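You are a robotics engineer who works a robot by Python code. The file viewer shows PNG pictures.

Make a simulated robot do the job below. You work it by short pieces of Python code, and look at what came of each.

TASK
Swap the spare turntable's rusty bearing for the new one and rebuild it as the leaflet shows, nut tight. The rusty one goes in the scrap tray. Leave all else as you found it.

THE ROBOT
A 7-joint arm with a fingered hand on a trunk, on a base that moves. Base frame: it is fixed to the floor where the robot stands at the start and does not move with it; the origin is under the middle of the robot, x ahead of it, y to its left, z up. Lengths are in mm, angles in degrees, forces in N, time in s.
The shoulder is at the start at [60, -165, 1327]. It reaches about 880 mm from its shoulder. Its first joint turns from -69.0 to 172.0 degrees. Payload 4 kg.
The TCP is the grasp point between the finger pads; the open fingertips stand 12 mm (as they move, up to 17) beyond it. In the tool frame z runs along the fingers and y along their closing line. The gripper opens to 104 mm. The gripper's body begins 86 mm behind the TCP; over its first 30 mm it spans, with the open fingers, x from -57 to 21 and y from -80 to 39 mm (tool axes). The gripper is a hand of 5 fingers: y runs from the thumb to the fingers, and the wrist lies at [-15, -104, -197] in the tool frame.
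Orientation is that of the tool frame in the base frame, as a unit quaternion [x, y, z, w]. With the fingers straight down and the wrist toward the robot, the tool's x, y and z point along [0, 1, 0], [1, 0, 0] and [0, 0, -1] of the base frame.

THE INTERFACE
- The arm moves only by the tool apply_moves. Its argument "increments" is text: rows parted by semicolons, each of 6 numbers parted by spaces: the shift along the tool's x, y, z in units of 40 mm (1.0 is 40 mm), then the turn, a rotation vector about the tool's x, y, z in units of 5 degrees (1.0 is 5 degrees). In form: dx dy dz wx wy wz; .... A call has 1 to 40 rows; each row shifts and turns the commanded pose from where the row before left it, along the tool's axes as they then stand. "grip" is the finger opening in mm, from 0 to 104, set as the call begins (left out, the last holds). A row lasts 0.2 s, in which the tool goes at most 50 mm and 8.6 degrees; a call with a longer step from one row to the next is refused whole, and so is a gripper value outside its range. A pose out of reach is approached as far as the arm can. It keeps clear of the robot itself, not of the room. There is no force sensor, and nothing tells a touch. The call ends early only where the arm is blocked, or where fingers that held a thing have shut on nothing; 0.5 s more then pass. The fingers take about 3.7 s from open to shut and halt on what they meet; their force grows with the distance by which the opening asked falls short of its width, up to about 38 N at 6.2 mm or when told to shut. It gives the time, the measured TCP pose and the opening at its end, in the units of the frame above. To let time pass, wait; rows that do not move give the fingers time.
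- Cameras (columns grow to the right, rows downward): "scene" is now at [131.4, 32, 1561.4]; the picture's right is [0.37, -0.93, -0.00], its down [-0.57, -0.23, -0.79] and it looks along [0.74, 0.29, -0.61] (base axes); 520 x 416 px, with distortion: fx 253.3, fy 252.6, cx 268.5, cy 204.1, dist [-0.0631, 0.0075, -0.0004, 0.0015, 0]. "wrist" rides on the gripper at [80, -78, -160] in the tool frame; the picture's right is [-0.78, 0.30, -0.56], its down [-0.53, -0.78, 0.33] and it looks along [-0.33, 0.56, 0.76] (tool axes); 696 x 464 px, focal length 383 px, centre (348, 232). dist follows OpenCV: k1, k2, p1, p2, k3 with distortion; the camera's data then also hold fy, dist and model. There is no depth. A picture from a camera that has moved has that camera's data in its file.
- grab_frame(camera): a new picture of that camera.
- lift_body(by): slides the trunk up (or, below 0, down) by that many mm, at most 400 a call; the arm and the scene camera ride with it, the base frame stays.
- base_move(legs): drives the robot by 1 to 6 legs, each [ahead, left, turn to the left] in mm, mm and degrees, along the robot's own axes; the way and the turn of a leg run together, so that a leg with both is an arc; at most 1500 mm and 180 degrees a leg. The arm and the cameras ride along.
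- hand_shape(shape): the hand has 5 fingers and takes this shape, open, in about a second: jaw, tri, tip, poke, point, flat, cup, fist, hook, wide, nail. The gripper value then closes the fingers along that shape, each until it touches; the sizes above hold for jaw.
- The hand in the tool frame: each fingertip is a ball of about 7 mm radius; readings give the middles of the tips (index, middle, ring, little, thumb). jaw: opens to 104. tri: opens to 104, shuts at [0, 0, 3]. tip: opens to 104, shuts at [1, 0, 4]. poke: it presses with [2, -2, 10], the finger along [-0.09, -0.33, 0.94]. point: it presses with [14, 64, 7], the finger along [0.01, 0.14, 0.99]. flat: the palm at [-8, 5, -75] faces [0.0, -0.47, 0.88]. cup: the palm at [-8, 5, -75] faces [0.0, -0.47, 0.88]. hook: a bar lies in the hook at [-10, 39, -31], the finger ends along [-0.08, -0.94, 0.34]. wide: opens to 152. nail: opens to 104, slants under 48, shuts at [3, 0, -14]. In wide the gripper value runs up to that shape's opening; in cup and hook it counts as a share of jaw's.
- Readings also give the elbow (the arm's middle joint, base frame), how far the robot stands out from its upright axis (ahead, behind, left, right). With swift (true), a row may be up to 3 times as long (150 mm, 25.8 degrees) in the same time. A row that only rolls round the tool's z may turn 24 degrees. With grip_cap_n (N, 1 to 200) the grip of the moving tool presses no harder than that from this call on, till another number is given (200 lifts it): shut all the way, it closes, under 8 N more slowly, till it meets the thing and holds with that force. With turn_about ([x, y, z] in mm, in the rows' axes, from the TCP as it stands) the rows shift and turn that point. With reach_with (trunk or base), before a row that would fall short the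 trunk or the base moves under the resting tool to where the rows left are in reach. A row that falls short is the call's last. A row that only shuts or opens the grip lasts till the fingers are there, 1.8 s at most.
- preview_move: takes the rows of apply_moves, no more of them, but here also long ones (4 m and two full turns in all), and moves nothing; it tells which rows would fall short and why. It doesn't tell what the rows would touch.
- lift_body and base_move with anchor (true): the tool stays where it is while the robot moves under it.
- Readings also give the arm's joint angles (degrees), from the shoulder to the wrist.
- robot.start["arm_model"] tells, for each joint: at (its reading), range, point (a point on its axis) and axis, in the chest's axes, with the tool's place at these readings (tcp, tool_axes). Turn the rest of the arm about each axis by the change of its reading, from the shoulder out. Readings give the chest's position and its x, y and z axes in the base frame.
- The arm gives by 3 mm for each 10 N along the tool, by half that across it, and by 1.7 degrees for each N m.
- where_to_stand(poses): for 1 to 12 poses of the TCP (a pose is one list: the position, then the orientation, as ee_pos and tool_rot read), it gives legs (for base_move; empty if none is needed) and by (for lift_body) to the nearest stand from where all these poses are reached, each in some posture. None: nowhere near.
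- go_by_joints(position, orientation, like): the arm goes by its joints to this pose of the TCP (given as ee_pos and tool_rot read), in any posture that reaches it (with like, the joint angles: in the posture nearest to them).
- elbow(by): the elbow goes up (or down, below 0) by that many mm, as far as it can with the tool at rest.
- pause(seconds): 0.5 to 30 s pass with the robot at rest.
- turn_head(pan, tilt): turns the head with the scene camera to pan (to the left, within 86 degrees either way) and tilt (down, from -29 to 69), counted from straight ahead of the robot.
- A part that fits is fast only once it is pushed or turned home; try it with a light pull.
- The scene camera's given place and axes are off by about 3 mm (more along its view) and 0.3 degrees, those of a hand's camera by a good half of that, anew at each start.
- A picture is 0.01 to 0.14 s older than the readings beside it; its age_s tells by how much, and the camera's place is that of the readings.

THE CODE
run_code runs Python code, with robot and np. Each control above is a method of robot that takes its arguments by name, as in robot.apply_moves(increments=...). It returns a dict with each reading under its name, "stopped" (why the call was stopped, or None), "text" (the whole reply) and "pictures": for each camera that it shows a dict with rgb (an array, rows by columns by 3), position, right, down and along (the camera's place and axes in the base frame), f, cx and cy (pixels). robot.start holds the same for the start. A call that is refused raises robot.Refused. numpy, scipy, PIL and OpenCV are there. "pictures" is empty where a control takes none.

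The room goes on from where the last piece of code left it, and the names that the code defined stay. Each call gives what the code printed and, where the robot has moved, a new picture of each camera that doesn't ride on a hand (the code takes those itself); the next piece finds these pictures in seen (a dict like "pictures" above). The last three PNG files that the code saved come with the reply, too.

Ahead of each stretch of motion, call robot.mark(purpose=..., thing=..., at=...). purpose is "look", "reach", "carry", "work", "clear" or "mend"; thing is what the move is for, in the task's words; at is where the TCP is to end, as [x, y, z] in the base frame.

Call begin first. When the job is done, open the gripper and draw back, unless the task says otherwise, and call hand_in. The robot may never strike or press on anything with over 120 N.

Request:
begin()

```text
The code runs in /workdir/runs/start0.
time_s: 0.0
ee_pos: [233.1, 208.7, 966.1]
tool_rot: [0.707, 0.707, 0.0, 0.0]
opening: 103.6
shape: jaw
fingertips: [[6.1, 57.6, 3.4], [-11.0, 58.9, 4.2], [-27.8, 58.4, -0.3], [-42.8, 56.9, -19.5], [0.1, -59.2, 1.6]]
joint angles: [6.7, -11.0, -81.3, 112.6, -35.0, -114.0, 64.1]
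elbow: [98.3, -82.5, 998.4]
trunk travel left (down, up): [-822.0, 88.0]
robot x, y, heading: [-1.4, 0.3, -0.2]
stands out: [309.0, 240.0, 244.0, 240.0]
chest position: [1.3, -0.4, 1326.6]
chest axes: [[1.0, 0.0, -0.0006], [0.0, 1.0, 0.0], [0.0006, 0.0, 1.0]]
head pan, tilt: [21.8, 37.6]
at 0 s; pictures: scene
```

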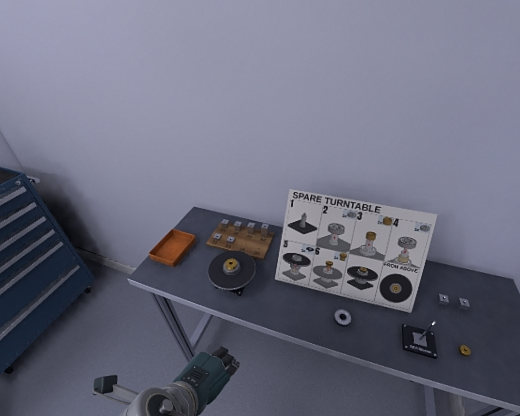

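```python
from PIL import Image
import cv2, json
print(robot.start.keys())
for k,v in robot.start.items():
    if k not in ('pictures',): print(k, v)
p=robot.start['pictures']['scene']
print({k:v for k,v in p.items() if k!='rgb'})
def save(rgb,name,box=None,s=1):
    im=Image.fromarray(np.asarray(rgb).astype(np.uint8))
    if box: im=im.crop(box)
    if s!=1: im=im.resize((int(im.width*s),int(im.height*s)),Image.LANCZOS)
    im.save(name)
save(p['rgb'],'a.png',(130,170,520,400),4)
w=robot.grab_frame(camera='wrist')
print(w.keys(), w['text'])
save(w['pictures']['wrist']['rgb'],'w.png')
```

```text
dict_keys(['stopped', 'text', 'time_s', 'ee_pos', 'tool_rot', 'opening', 'shape', 'fingertips', 'joint angles', 'elbow', 'trunk travel left (down, up)', 'robot x, y, heading', 'stands out', 'chest position', 'chest axes', 'head pan, tilt', 'pictures', 'arm_model'])
stopped None
text time_s: 0.0
ee_pos: [233.1, 208.7, 966.1]
tool_rot: [0.707, 0.707, 0.0, 0.0]
opening: 103.6
shape: jaw
fingertips: [[6.1, 57.6, 3.4], [-11.0, 58.9, 4.2], [-27.8, 58.4, -0.3], [-42.8, 56.9, -19.5], [0.1, -59.2, 1.6]]
joint angles: [6.7, -11.0, -81.3, 112.6, -35.0, -114.0, 64.1]
elbow: [98.3, -82.5, 998.4]
trunk travel left (down, up): [-822.0, 88.0]
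robot x, y, heading: [-1.4, 0.3, -0.2]
stands out: [309.0, 240.0, 244.0, 240.0]
chest position: [1.3, -0.4, 1326.6]
chest axes: [[1.0, 0.0, -0.0006], [0.0, 1.0, 0.0], [0.0006, 0.0, 1.0]]
head pan, tilt: [21.8, 37.6]
time_s 0.0
ee_pos [233.1, 208.7, 966.1]
tool_rot [0.707, 0.707, 0.0, 0.0]
opening 103.6
shape jaw
fingertips [[6.1, 57.6, 3.4], [-11.0, 58.9, 4.2], [-27.8, 58.4, -0.3], [-42.8, 56.9, -19.5], [0.1, -59.2, 1.6]]
joint angles [6.7, -11.0, -81.3, 112.6, -35.0, -114.0, 64.1]
elbow [98.3, -82.5, 998.4]
trunk travel left (down, up) [-822.0, 88.0]
robot x, y, heading [-1.4, 0.3, -0.2]
stands out [309.0, 240.0, 244.0, 240.0]
chest position [1.3, -0.4, 1326.6]
chest axes [[1.0, 0.0, -0.0006], [0.0, 1.0, 0.0], [0.0006, 0.0, 1.0]]
head pan, tilt [21.8, 37.6]
arm_model {'at': [6.68, -11.01, -81.3, 112.63, -34.97, -113.95, 64.1], 'range': [[-66.0, 170.0], [-23.0, 147.0], [-147.0, 147.0], [2.0, 144.0], [-164.0, 164.0], [-115.0, 115.0], [-172.0, 172.0]], 'point': [[59.1, -95.0, -0.1], [59.1, -165.0, -0.1], [70.9, -145.5, -99.5], [100.8, -80.6, -327.4], [111.4, 14.5, -286.0], [127.5, 193.4, -163.2], [160.7, 193.4, -207.1]], 'axis': [[0.0, -1.0, 0.0], [-0.9931, 0.0, -0.117], [0.1148, 0.1909, -0.9749], [0.9851, -0.1484, 0.087], [0.074, 0.8221, 0.5645], [0.7182, -0.4367, 0.5418], [0.6023, 0.0001, -0.7983]], 'slides': [False, False, False, False, False, False, False], 'tcp': [232.1, 208.5, -360.4], 'tool_axes': [[-0.0002, 1.0, 0.0], [1.0, 0.0002, 0.0006], [0.0006, 0.0, -1.0]]}
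{'position': array([ 131.4,   32. , 1561.4]), 'right': array([ 3.707e-01, -9.287e-01, -3.000e-04]), 'down': array([-0.5676, -0.2264, -0.7915]), 'along': array([ 0.7351,  0.2936, -0.6111]), 'f': 253.3, 'cx': 268.5, 'cy': 204.1, 'fy': 252.6, 'dist': array([-0.0631,  0.0075, -0.0004,  0.0015,  0.    ]), 'model': 'radial', 'age_s': 0.041}
dict_keys(['stopped', 'text', 'taken', 'pictures']) taken
at 0 s; pictures: a.png, w.png
```

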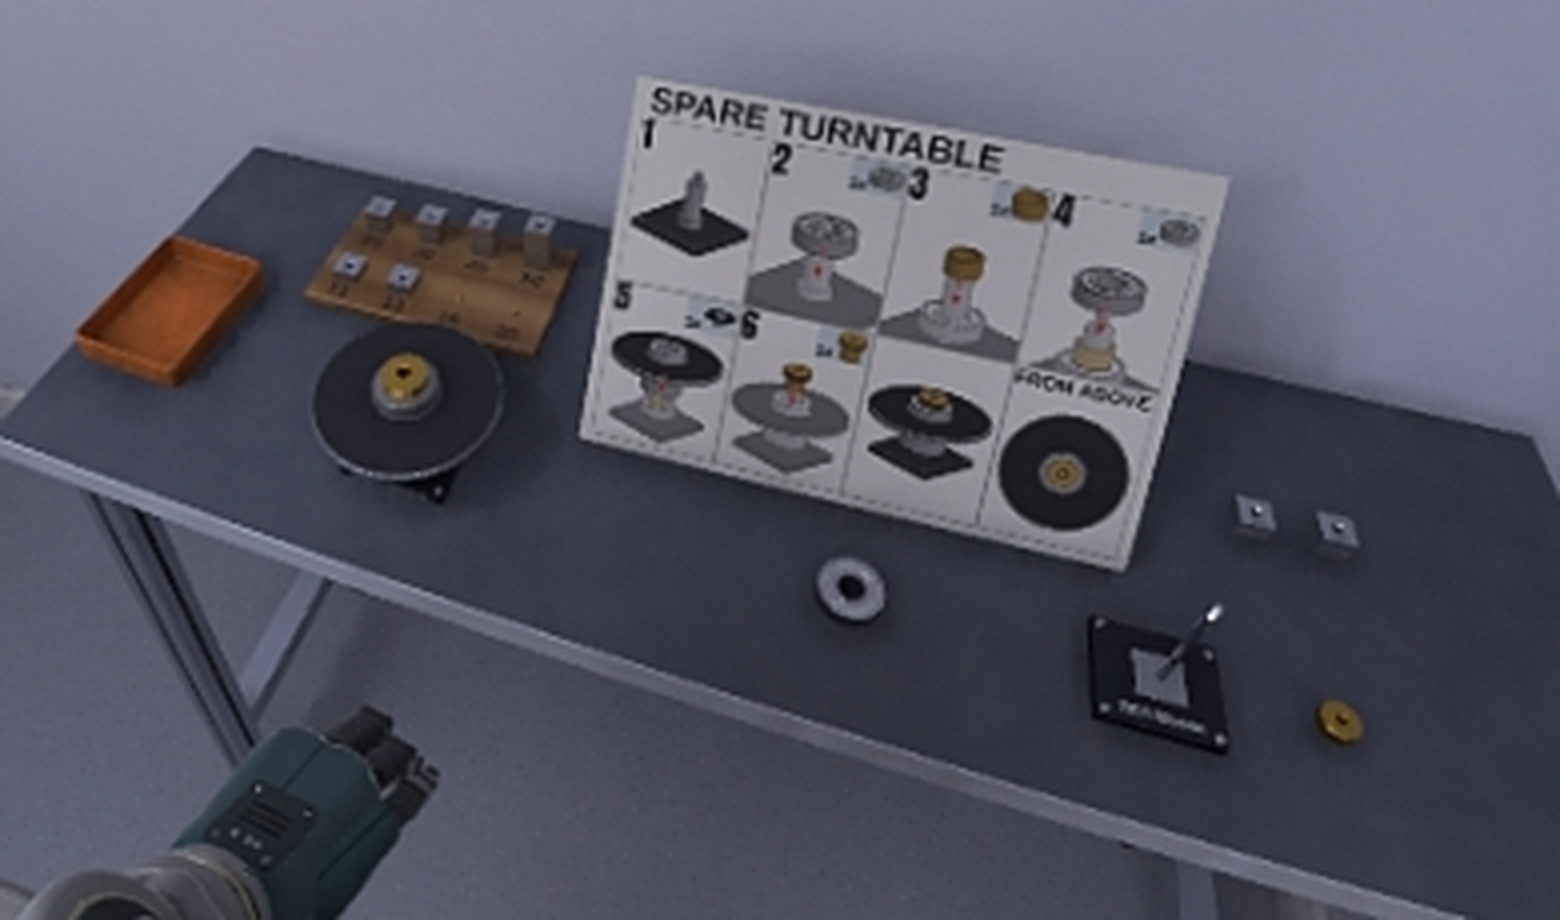

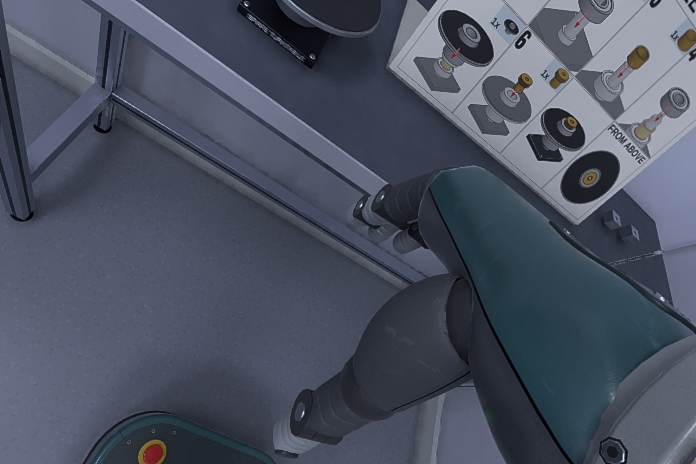

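```python
from scipy.spatial.transform import Rotation as Rot
def grab(cam,n=1):
    ps=[robot.grab_frame(camera=cam)['pictures'][cam] for _ in range(n)]
    p=dict(ps[-1]); p['rgb']=np.mean([q['rgb'].astype(float) for q in ps],0).round().astype(np.uint8)
    return p
def K(p):
    return np.array([[p['f'],0,p['cx']],[0,p.get('fy',p['f']),p['cy']],[0,0,1.]]), np.array(p.get('dist',np.zeros(5)),float)
def Rc(p): return np.array([p['right'],p['down'],p['along']],float).T
def ray(p,uv):
    k,d=K(p); x=cv2.undistortPointsIter(np.array([[uv]],float),k,d,None,None,(cv2.TERM_CRITERIA_COUNT|cv2.TERM_CRITERIA_EPS,50,1e-9))[0,0]
    v=Rc(p)@np.array([x[0],x[1],1]); return np.array(p['position'],float), v/np.linalg.norm(v)
def onz(p,uv,z):
    o,v=ray(p,uv); return o+v*(z-o[2])/v[2]
def proj(p,X):
    X=np.atleast_2d(np.array(X,float)); k,d=K(p)
    c=(X-np.array(p['position']))@Rc(p)
    return cv2.projectPoints(c,np.zeros(3),np.zeros(3),k,d)[0][:,0]
def tri(obs):
    A=np.zeros((3,3));b=np.zeros(3);rs=[]
    for p,uv in obs:
        o,v=ray(p,uv);M=np.eye(3)-np.outer(v,v);A+=M;b+=M@o;rs.append((o,M))
    X=np.linalg.solve(A,b);return X,[round(float(np.linalg.norm(M@(X-o))),1) for o,M in rs]
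np.set_printoptions(precision=2,suppress=True)
S0=grab('scene',8);W0=grab('wrist',8)
print({k:v for k,v in W0.items() if k!='rgb'})
save(W0['rgb'],'w.png',(380,0,696,260),4)
save(W0['rgb'],'w2.png',(220,0,420,100),6)
save(S0['rgb'],'a.png',(265,180,445,320),8)
```

```text
{'position': array([ 156. ,  287.9, 1127.7]), 'right': array([ 0.3 , -0.78,  0.56]), 'down': array([-0.78, -0.54, -0.33]), 'along': array([ 0.56, -0.33, -0.76]), 'f': 383.4, 'cx': 348.0, 'cy': 232.0, 'age_s': 0.026}
at 0 s; pictures: w.png, w2.png, a.png
```

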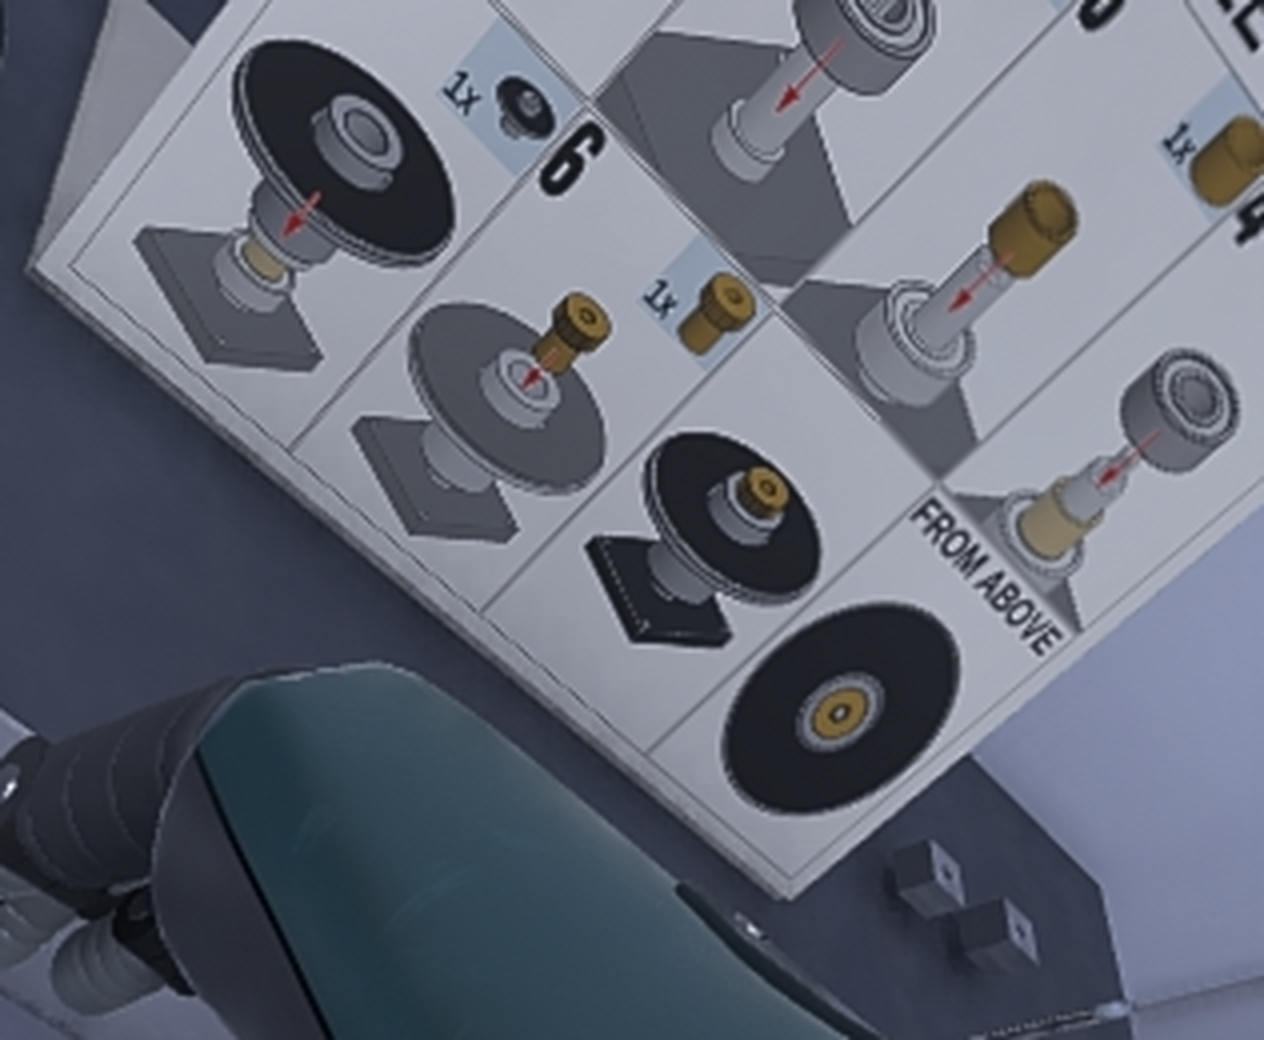

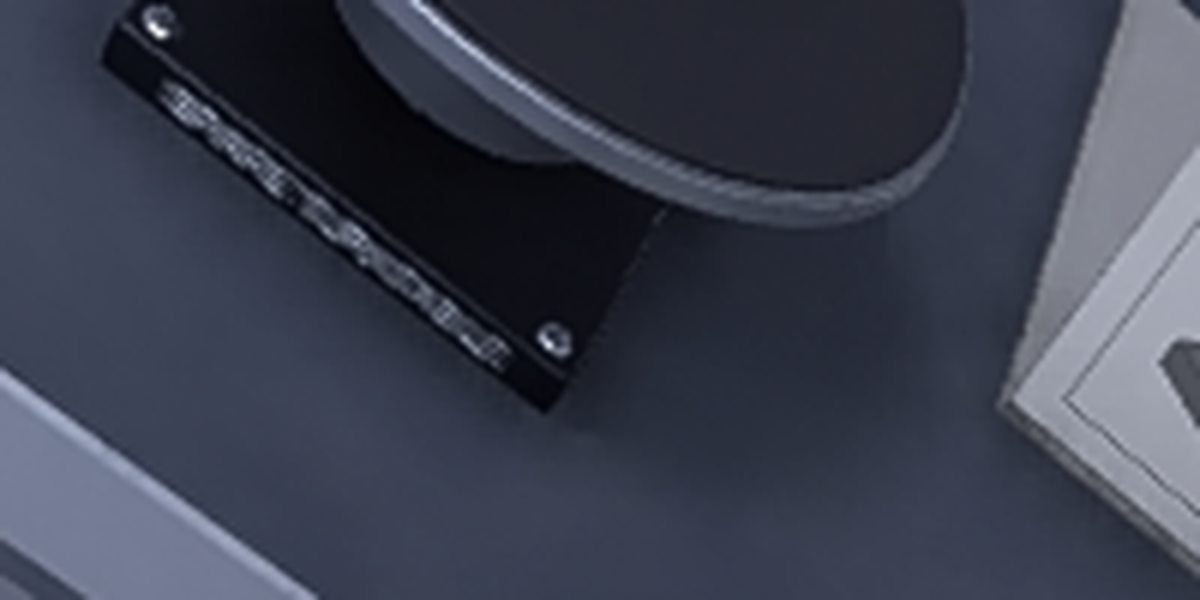

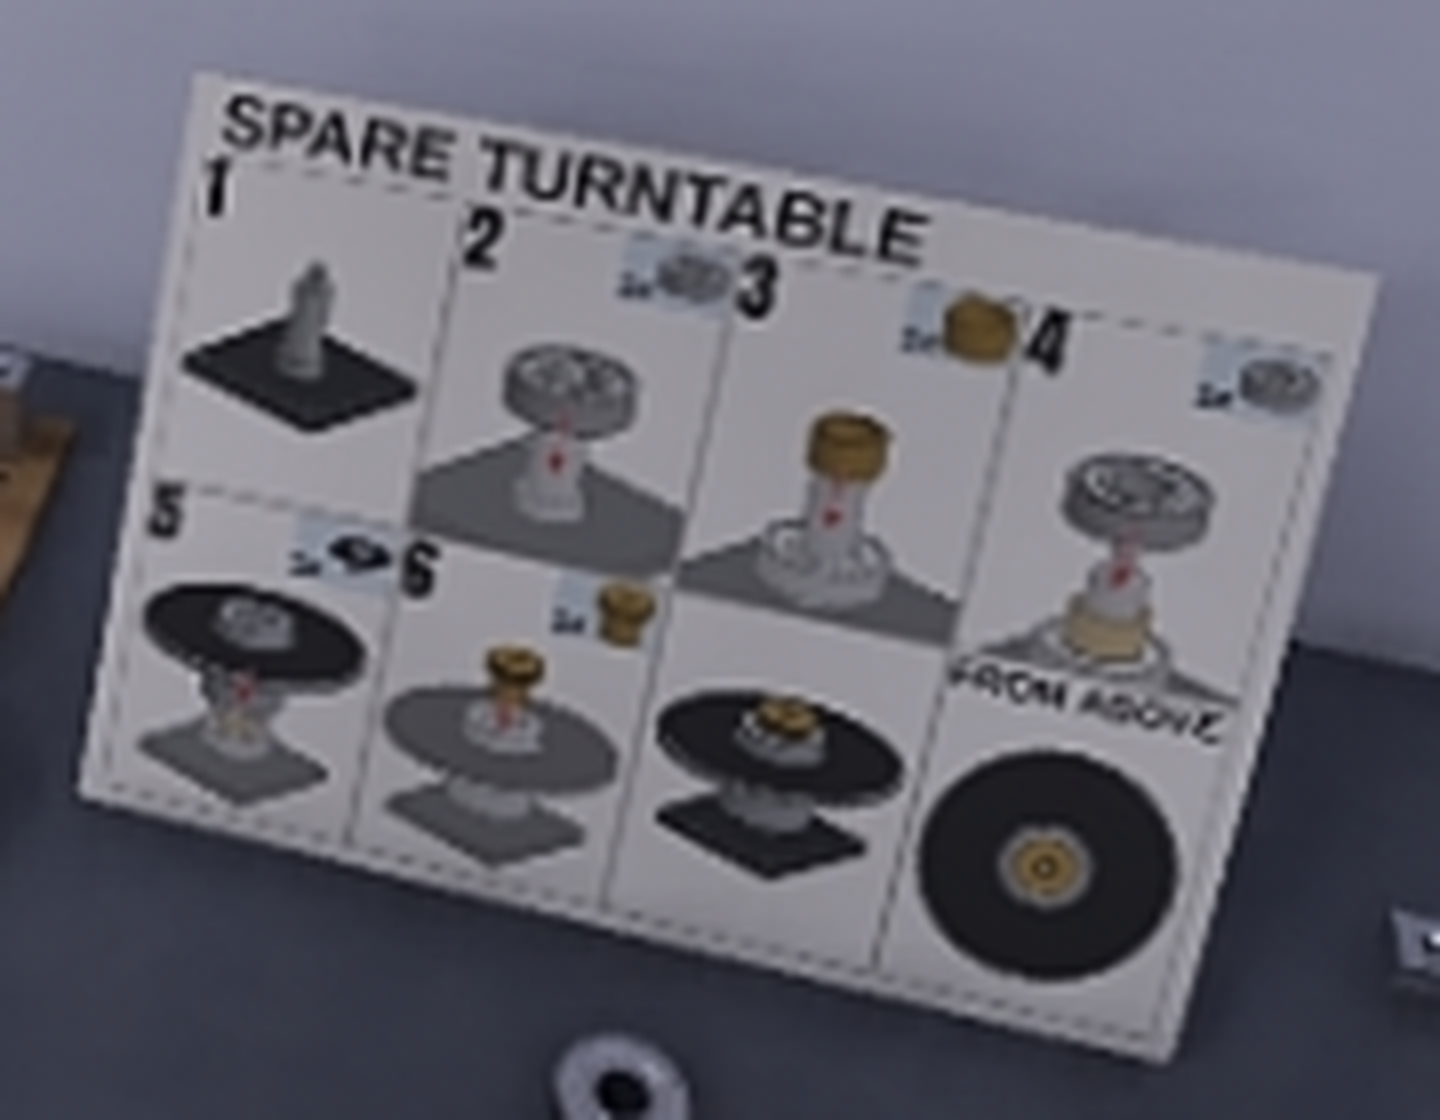

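```python
print(W0['right'].tolist(),W0['down'].tolist(),W0['along'].tolist())
for a,b in [((275,279.6),(387,67)),((411,313.1),(577.5,224.5)),((240,295.8),(311.3,68.8)),((130+1256/4,170+511/4),(380+948/4,873/4)),((130+1215/4,170+609/4),(380+1125/4,1008/4))]:
    print(tri([(S0,np.array(a)-.5),(W0,np.array(b)-.5)]))
save(S0['rgb'],'a.png',(135,200,295,310),9)
save(S0['rgb'],'b.png',(320,280,490,380),9)
```

```text
[0.296, -0.7758, 0.5573] [-0.7767, -0.5351, -0.3324] [0.5561, -0.3345, -0.7608]
(array([609.75, 200.49, 852.92]), [2.3, 2.3])
(array([ 641.33, -219.81,  856.12]), [1.5, 1.5])
(array([510.07, 278.56, 853.83]), [4.3, 4.3])
(array([ 713.37, -311.46,  877.95]), [3.1, 3.1])
(array([ 559.95, -238.03,  957.34]), [2.6, 2.6])
at 0 s; pictures: a.png, b.png
```

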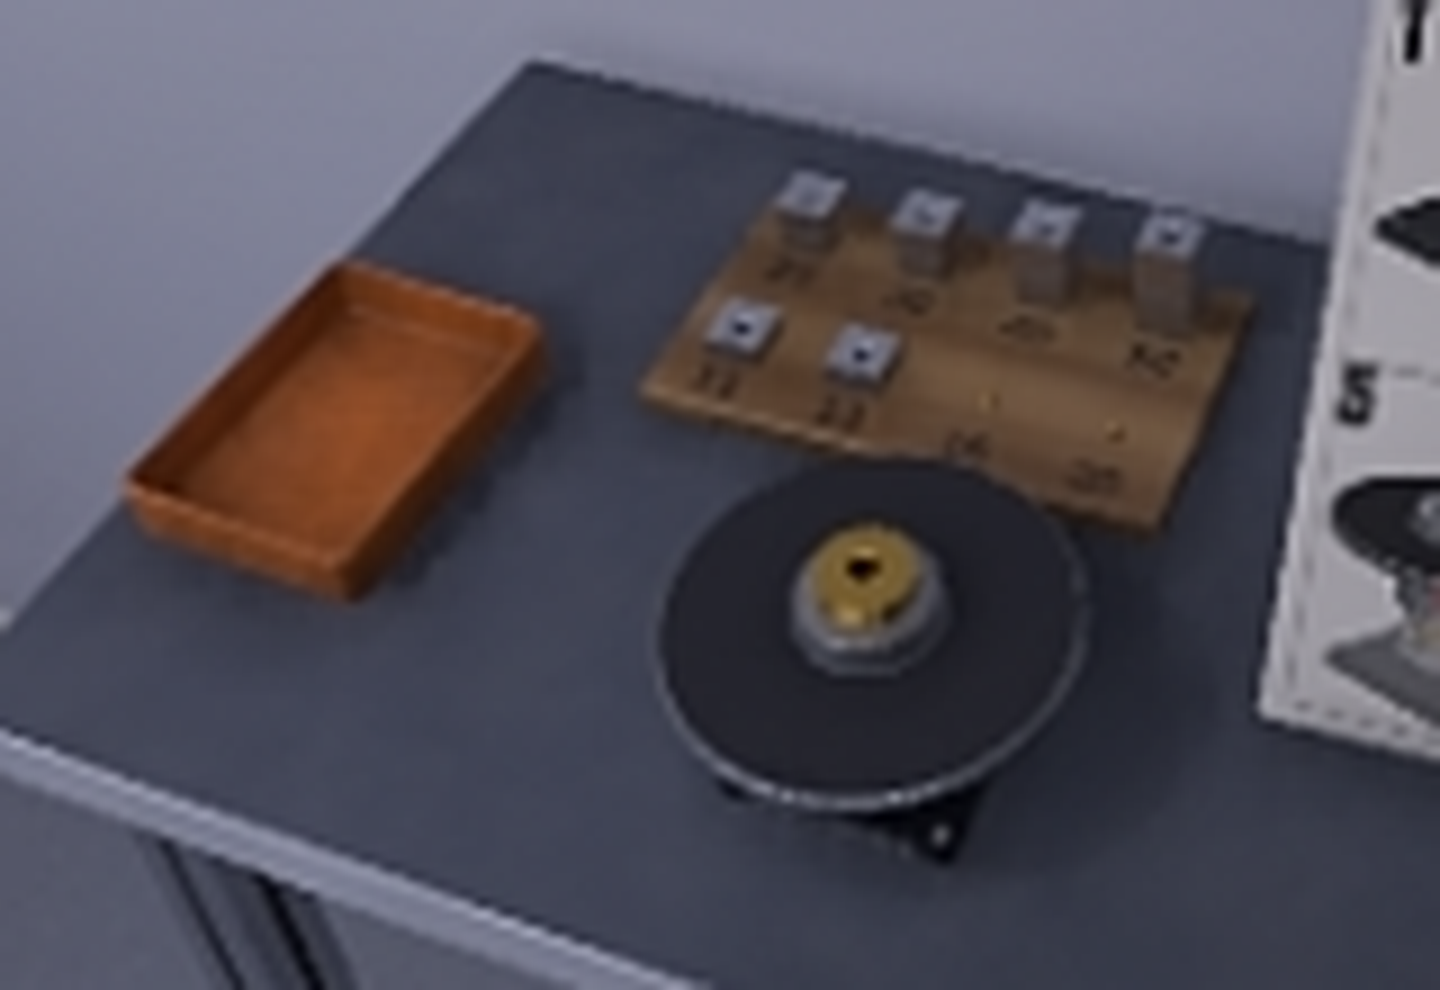

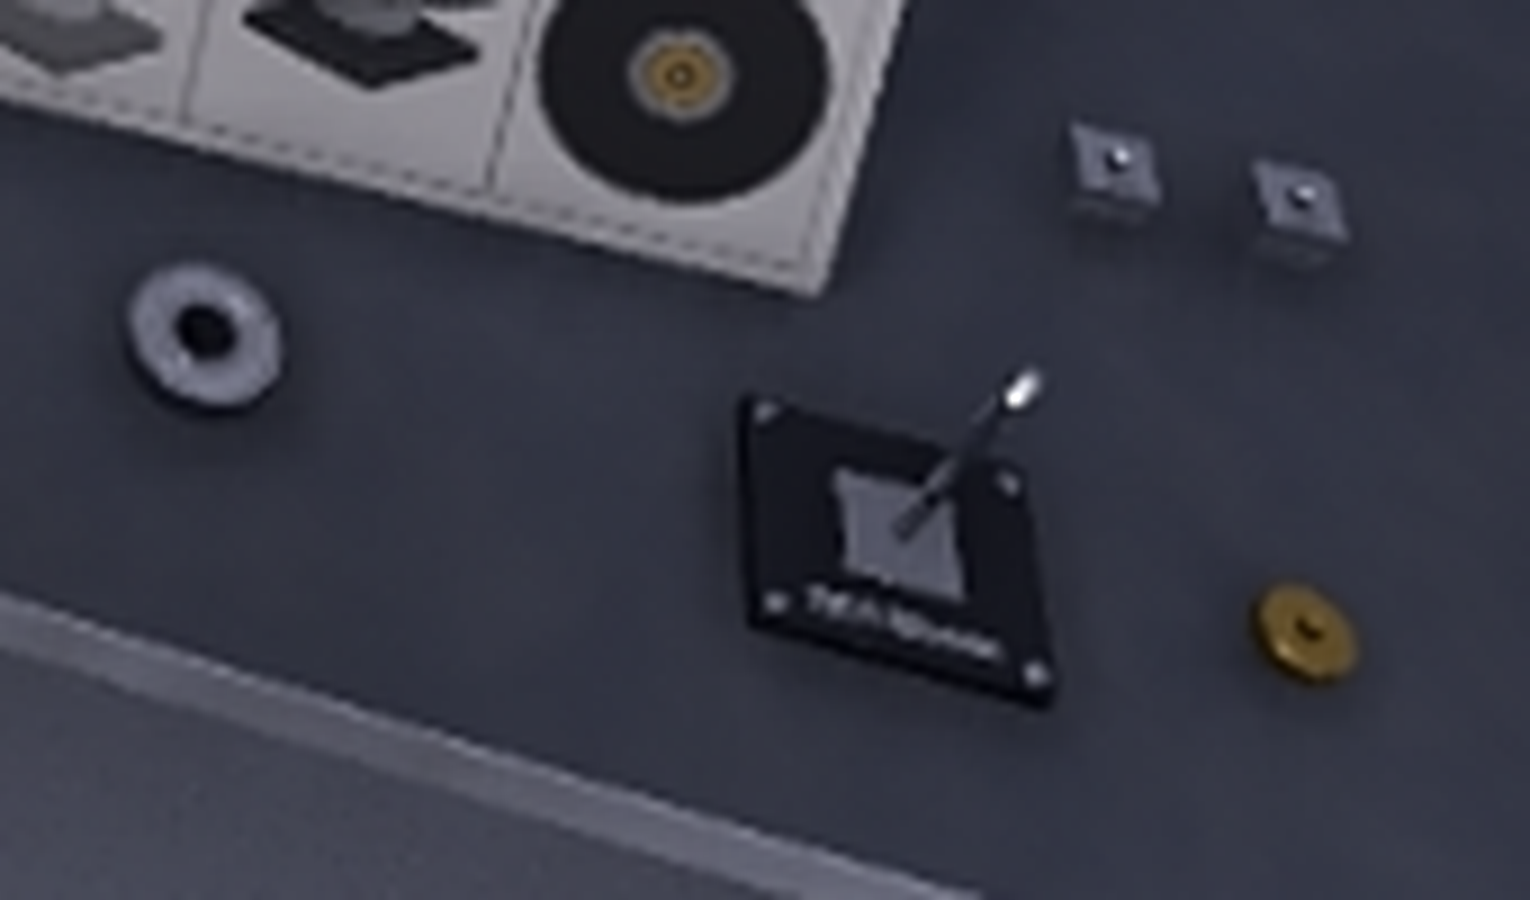

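```python
def topview(p,z,x0,x1,y0,y1,s=1,grid=50,name='t.png'):
    xs=np.arange(x1,x0,-1/s);ys=np.arange(y1,y0,-1/s)
    Y,X=np.meshgrid(ys,xs)
    uv=proj(p,np.c_[X.ravel(),Y.ravel(),np.full(X.size,z)]).reshape(X.shape+(2,)).astype(np.float32)
    im=cv2.remap(np.ascontiguousarray(p['rgb']),uv[...,0],uv[...,1],cv2.INTER_CUBIC)
    im=np.clip(im*1.5,0,255).astype(np.uint8)
    ov=im.copy()
    for x in range(int(np.ceil(x0/grid)*grid),int(x1),grid):
        r=int((x1-x)*s);cv2.line(ov,(0,r),(im.shape[1],r),(0,255,0),1);cv2.putText(im,str(x),(2,r-2),0,.4,(255,255,0));cv2.putText(ov,str(x),(2,r-2),0,.4,(255,255,0))
    for y in range(int(np.ceil(y0/grid)*grid),int(y1),grid):
        c=int((y1-y)*s);cv2.line(ov,(c,0),(c,im.shape[0]),(0,255,0),1);cv2.putText(im,str(y),(c+2,12),0,.4,(255,255,0));cv2.putText(ov,str(y),(c+2,12),0,.4,(255,255,0))
    Image.fromarray(cv2.addWeighted(im,.75,ov,.25,0)).save(name)
topview(S0,853,380,900,-560,720,1.2)
print('bearing',onz(S0,(320+205/9-.5,280+330/9-.5),868))
for z in (920,940,960,980): print('nut',onz(S0,(135+862/9-.5,200+567/9-.5),z))
```

```text
bearing [552.7  -27.75 868.  ]
nut [572.55 340.15 920.  ]
nut [558.79 330.54 940.  ]
nut [545.04 320.93 960.  ]
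nut [531.28 311.32 980.  ]
at 0 s; pictures: t.png
```

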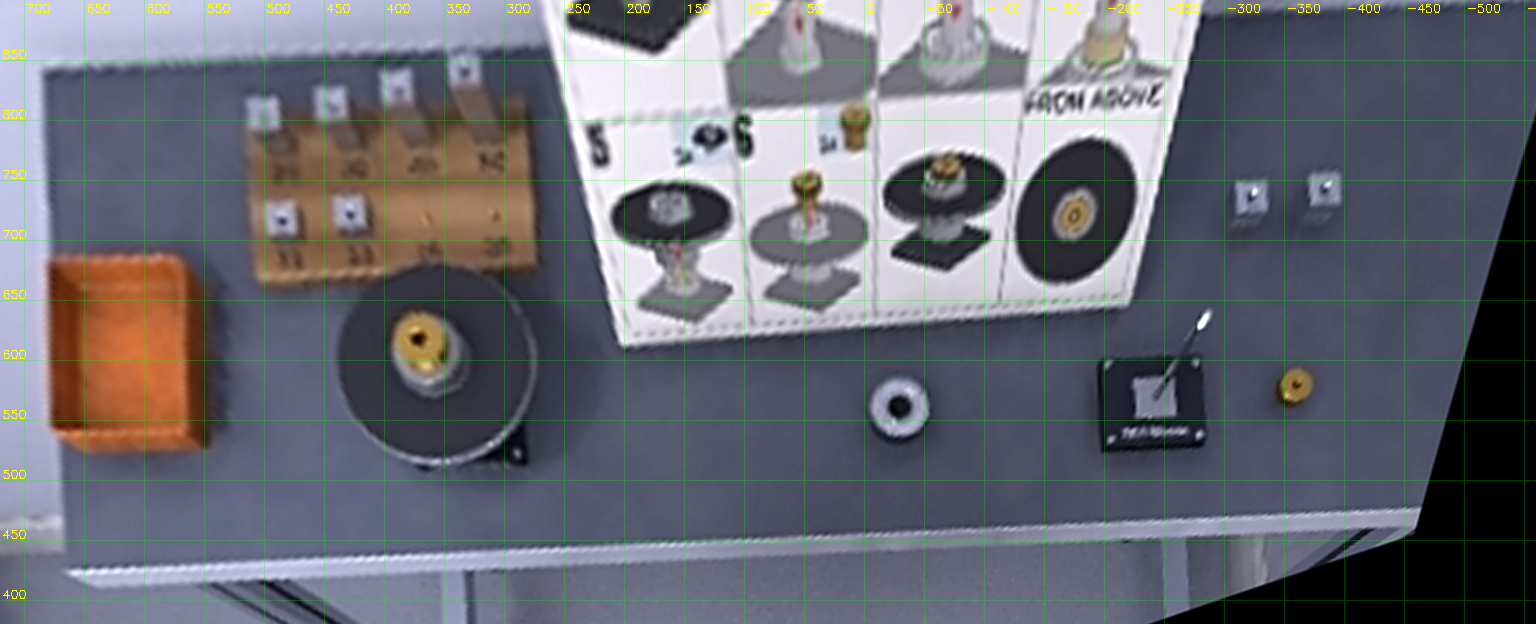

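```python
from scipy.optimize import least_squares
AM=robot.start['arm_model']
q0=np.array(AM['at']);PT=np.array(AM['point']);AX=np.array(AM['axis']);RG=np.array(AM['range'])
def fk(q):
    R=np.eye(3);t=np.zeros(3);pts=[];axs=[]
    for i in range(7):
        pts.append(R@PT[i]+t);axs.append(R@AX[i])
        Ri=Rot.from_rotvec(AX[i]/np.linalg.norm(AX[i])*np.radians(q[i]-q0[i])).as_matrix()
        t=R@(PT[i]-Ri@PT[i])+t;R=R@Ri
    return R@np.array(AM['tcp'])+t, R@np.array(AM['tool_axes']).T, np.array(pts),np.array(axs)
R0=np.array([[0,1,0],[1,0,0],[0,0,-1.]]).T
def Ry(yaw): return Rot.from_euler('z',yaw,degrees=True).as_matrix()@R0
def ik(p,R,qi,m=3):
    q=np.array(qi,float)
    for it in range(80):
        a,Ra,pts,axs=fk(q)
        e=np.r_[p-a,200*Rot.from_matrix(R@Ra.T).as_rotvec()]
        if np.linalg.norm(e)<.3: break
        J=np.r_[np.cross(axs,a-pts).T,200*axs.T]
        act=np.ones(7)
        for _ in range(3):
            Jw=J*act
            dq=np.degrees(Jw.T@np.linalg.solve(Jw@Jw.T+100*np.eye(6),e))
            bad=((q<=RG[:,0]+m+1e-6)&(dq<0))|((q>=RG[:,1]-m-1e-6)&(dq>0))
            if not bad.any():break
            act[bad]=0
        dq*=min(1,15/max(1e-9,abs(dq).max()))
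        q=np.clip(q+dq,RG[:,0]+m,RG[:,1]-m)
    return q,np.linalg.norm(e)
for dz in (-470,-390,-300,-200):
  for dx in (400,480):
    for dy in (-250,-150,-50,50):
        p=np.array([dx,dy,dz]);q,e=ik(p,Ry(30),[30,30,-30,80,-30,-30,40])
        res=[]
        for sg in(-1,1):
            qq=q.copy();y=30
            while abs(y)<300:
                q2,e=ik(p,Ry(y+sg*10),qq)
                if e>1:break
                qq=q2;y+=sg*10
            res.append(y)
        print(dz,dx,dy,res,q.round(0))
```

```text
-470 400 -250 [-130, 220] [ 11.  72. -52. 112.  41. -27.  21.]
-470 400 -150 [-110, 250] [ 10.  57. -48. 117.  27. -44.  28.]
-470 400 -50 [-90, 250] [ 11.  40. -50. 117.  16. -58.  30.]
-470 400 50 [-70, 250] [ 13.  23. -54. 112.   6. -67.  31.]
-470 480 -250 [-210, 200] [ 28.  64. -60.  99.  56. -30.   7.]
-470 480 -150 [-120, 210] [ 24.  51. -53. 104.  38. -44.  20.]
-470 480 -50 [-100, 220] [ 23.  36. -52. 104.  25. -56.  24.]
-470 480 50 [-80, 220] [ 24.  20. -54.  99.  15. -63.  27.]
-390 400 -250 [-100, 230] [ 12.  81. -46. 122.  49. -32.  21.]
-390 400 -150 [-90, 250] [ 14.  63. -44. 128.  35. -53.  29.]
-390 400 -50 [-70, 260] [ 17.  42. -48. 128.  23. -70.  31.]
-390 400 50 [-50, 260] [ 19.  23. -53. 122.  11. -81.  31.]
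-390 480 -250 [-120, 200] [ 29.  70. -52. 109.  61. -40.   8.]
-390 480 -150 [-90, 220] [ 27.  55. -49. 114.  44. -54.  21.]
-390 480 -50 [-70, 230] [ 28.  38. -49. 114.  31. -67.  26.]
-390 480 50 [-60, 230] [ 29.  21. -52. 109.  20. -75.  28.]
-300 400 -250 [-100, 230] [ 18.  90. -40. 130.  64. -38.  19.]
-300 400 -150 [0, 240] [ 22.  67. -38. 137.  47. -63.  30.]
-300 400 -50 [-60, 260] [ 27.  42. -43. 137.  33. -85.  34.]
-300 400 50 [-30, 260] [ 29.  20. -50. 130.  19. -96.  34.]
-300 480 -250 [-110, 210] [ 34.  75. -45. 116.  69. -50.   8.]
-300 480 -150 [-100, 220] [ 34.  58. -43. 122.  53. -65.  22.]
-300 480 -50 [-90, 230] [ 36.  38. -45. 122.  39. -80.  28.]
-300 480 50 [-30, 240] [ 37.  20. -49. 116.  26. -89.  30.]
-200 400 -250 [10, 220] [ 29.  96. -33. 133.  84. -47.  13.]
-200 400 -150 [30, 240] [ 36.  67. -31. 140.  65. -77.  31.]
-200 400 -50 [30, 250] [  42.   38.  -38.  140.   49. -101.   38.]
-200 400 50 [-100, 260] [  44.   15.  -46.  133.   33. -112.   40.]
-200 480 -250 [-120, 210] [ 43.  76. -38. 119.  79. -64.   8.]
-200 480 -150 [-110, 220] [ 46.  57. -37. 125.  64. -79.  23.]
-200 480 -50 [-110, 230] [ 48.  36. -40. 125.  49. -93.  30.]
-200 480 50 [-110, 230] [  48.   16.  -44.  119.   36. -102.   33.]
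at 0 s; pictures: none, as the robot has not moved
```

```python
print('cabinet foot',onz(S0,(90,290),0),onz(S0,(8,372),0))
robot.mark(purpose='reach',thing='nut of the spare turntable',at=[313,649,966])
r=robot.base_move(legs=[[80,440,0]]);print(r['text'])
robot.mark(purpose='look',thing='spare turntable',at=r['ee_pos'])
r=robot.turn_head(pan=-12,tilt=58);print(r['text'])
S1=grab('scene',8)
c=proj(S1,[552,326,920])[0];print(c)
save(S1['rgb'],'a.png',(int(c[0])-60,int(c[1])-50,int(c[0])+60,int(c[1])+50),10)
```

```text
cabinet foot [ 587.89 1602.13   -0.  ] [  -5.14 1583.53    0.  ]
time_s: 3.1
ee_pos: [316.3, 644.3, 966.2]
tool_rot: [0.708, 0.706, -0.001, -0.001]
opening: 103.6
shape: jaw
fingertips: [[6.1, 57.6, 3.4], [-11.0, 58.9, 4.2], [-27.8, 58.4, -0.3], [-42.8, 56.9, -19.5], [0.1, -59.2, 1.6]]
joint angles: [6.7, -11.1, -81.2, 112.6, -34.9, -114.0, 64.1]
elbow: [183.7, 355.2, 1000.7]
trunk travel left (down, up): [-822.0, 88.0]
robot x, y, heading: [85.9, 438.4, -0.1]
stands out: [310.0, 240.0, 243.0, 240.0]
chest position: [82.8, 438.1, 1327.6]
chest axes: [[1.0, -0.0035, -0.0006], [0.0035, 1.0, 0.0007], [0.0006, -0.0007, 1.0]]
head pan, tilt: [21.8, 37.6]
time_s: 4.5
ee_pos: [315.9, 645.7, 965.6]
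tool_rot: [0.708, 0.706, -0.001, -0.001]
opening: 103.6
shape: jaw
fingertips: [[6.1, 57.6, 3.4], [-11.0, 58.9, 4.2], [-27.8, 58.4, -0.3], [-42.8, 56.9, -19.5], [0.1, -59.2, 1.6]]
joint angles: [6.7, -11.1, -81.3, 112.6, -34.9, -113.9, 64.1]
elbow: [180.9, 356.9, 997.5]
trunk travel left (down, up): [-822.0, 88.0]
robot x, y, heading: [85.9, 438.9, -0.1]
stands out: [310.0, 240.0, 244.0, 240.0]
chest position: [82.6, 436.7, 1326.4]
chest axes: [[1.0, -0.0035, -0.0006], [0.0035, 1.0, 0.0001], [0.0006, -0.0001, 1.0]]
head pan, tilt: [-11.9, 57.9]
[275.8  210.01]
at 4 s; pictures: scene, a.png
```

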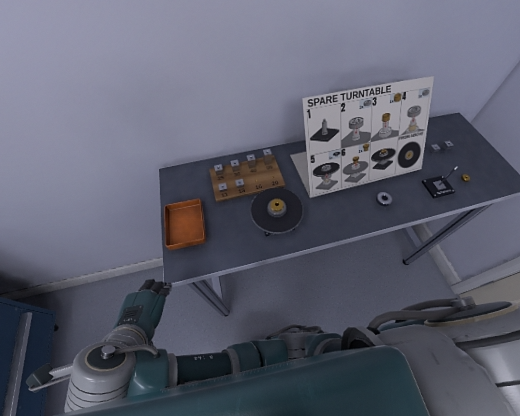

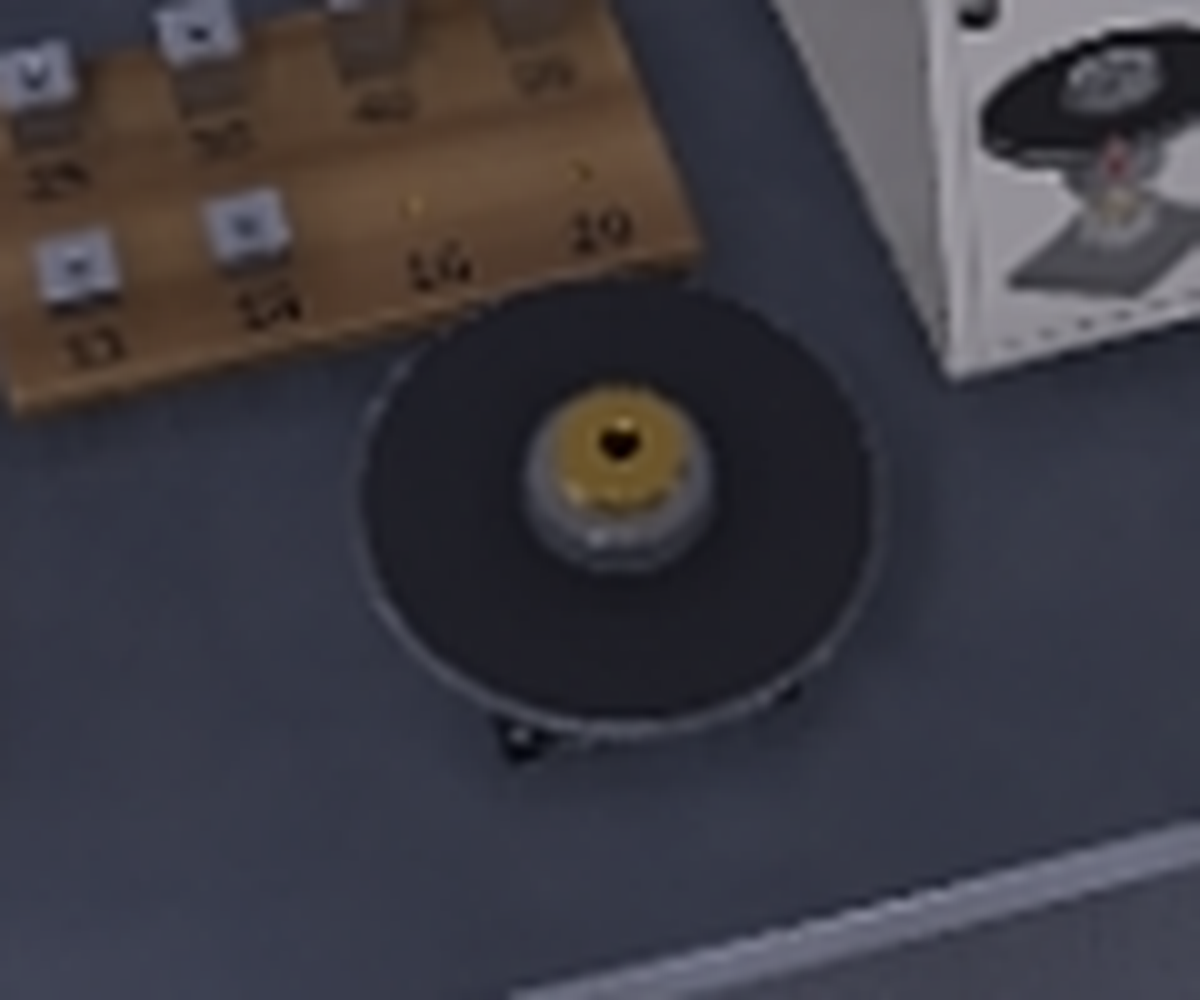

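```python
W1=grab('wrist',6)
save(W1['rgb'],'w.png',s=2)
print(tri([(S0,(135+862/9-.5,200+567/9-.5)),(S1,(215+62-.5,160+44.1-.5))]))
print('leaflet corner',tri([(S0,(274.5,279.1)),(S1,(215+95.2-.5,160+38.2-.5))]))
print('block',tri([(S0,(135+862/9-.5,200+355/9-.5)),(S1,(215+24.6-.5,160+22.7-.5))]))
c=proj(W1,[552,326,920])[0];print(c)
save(W1['rgb'],'w2.png',(int(c[0])-100,max(0,int(c[1])-80),int(c[0])+100,int(c[1])+80),6)
save(S1['rgb'],'a.png',(290,65,490,225),7)
```

```text
(array([551.71, 324.86, 952.14]), [1.0, 1.0])
leaflet corner (array([607.38, 200.77, 860.24]), [0.7, 0.7])
block (array([698.61, 412.01, 882.2 ]), [1.0, 1.0])
[585.1  262.41]
at 4 s; pictures: w.png, w2.png, a.png
```

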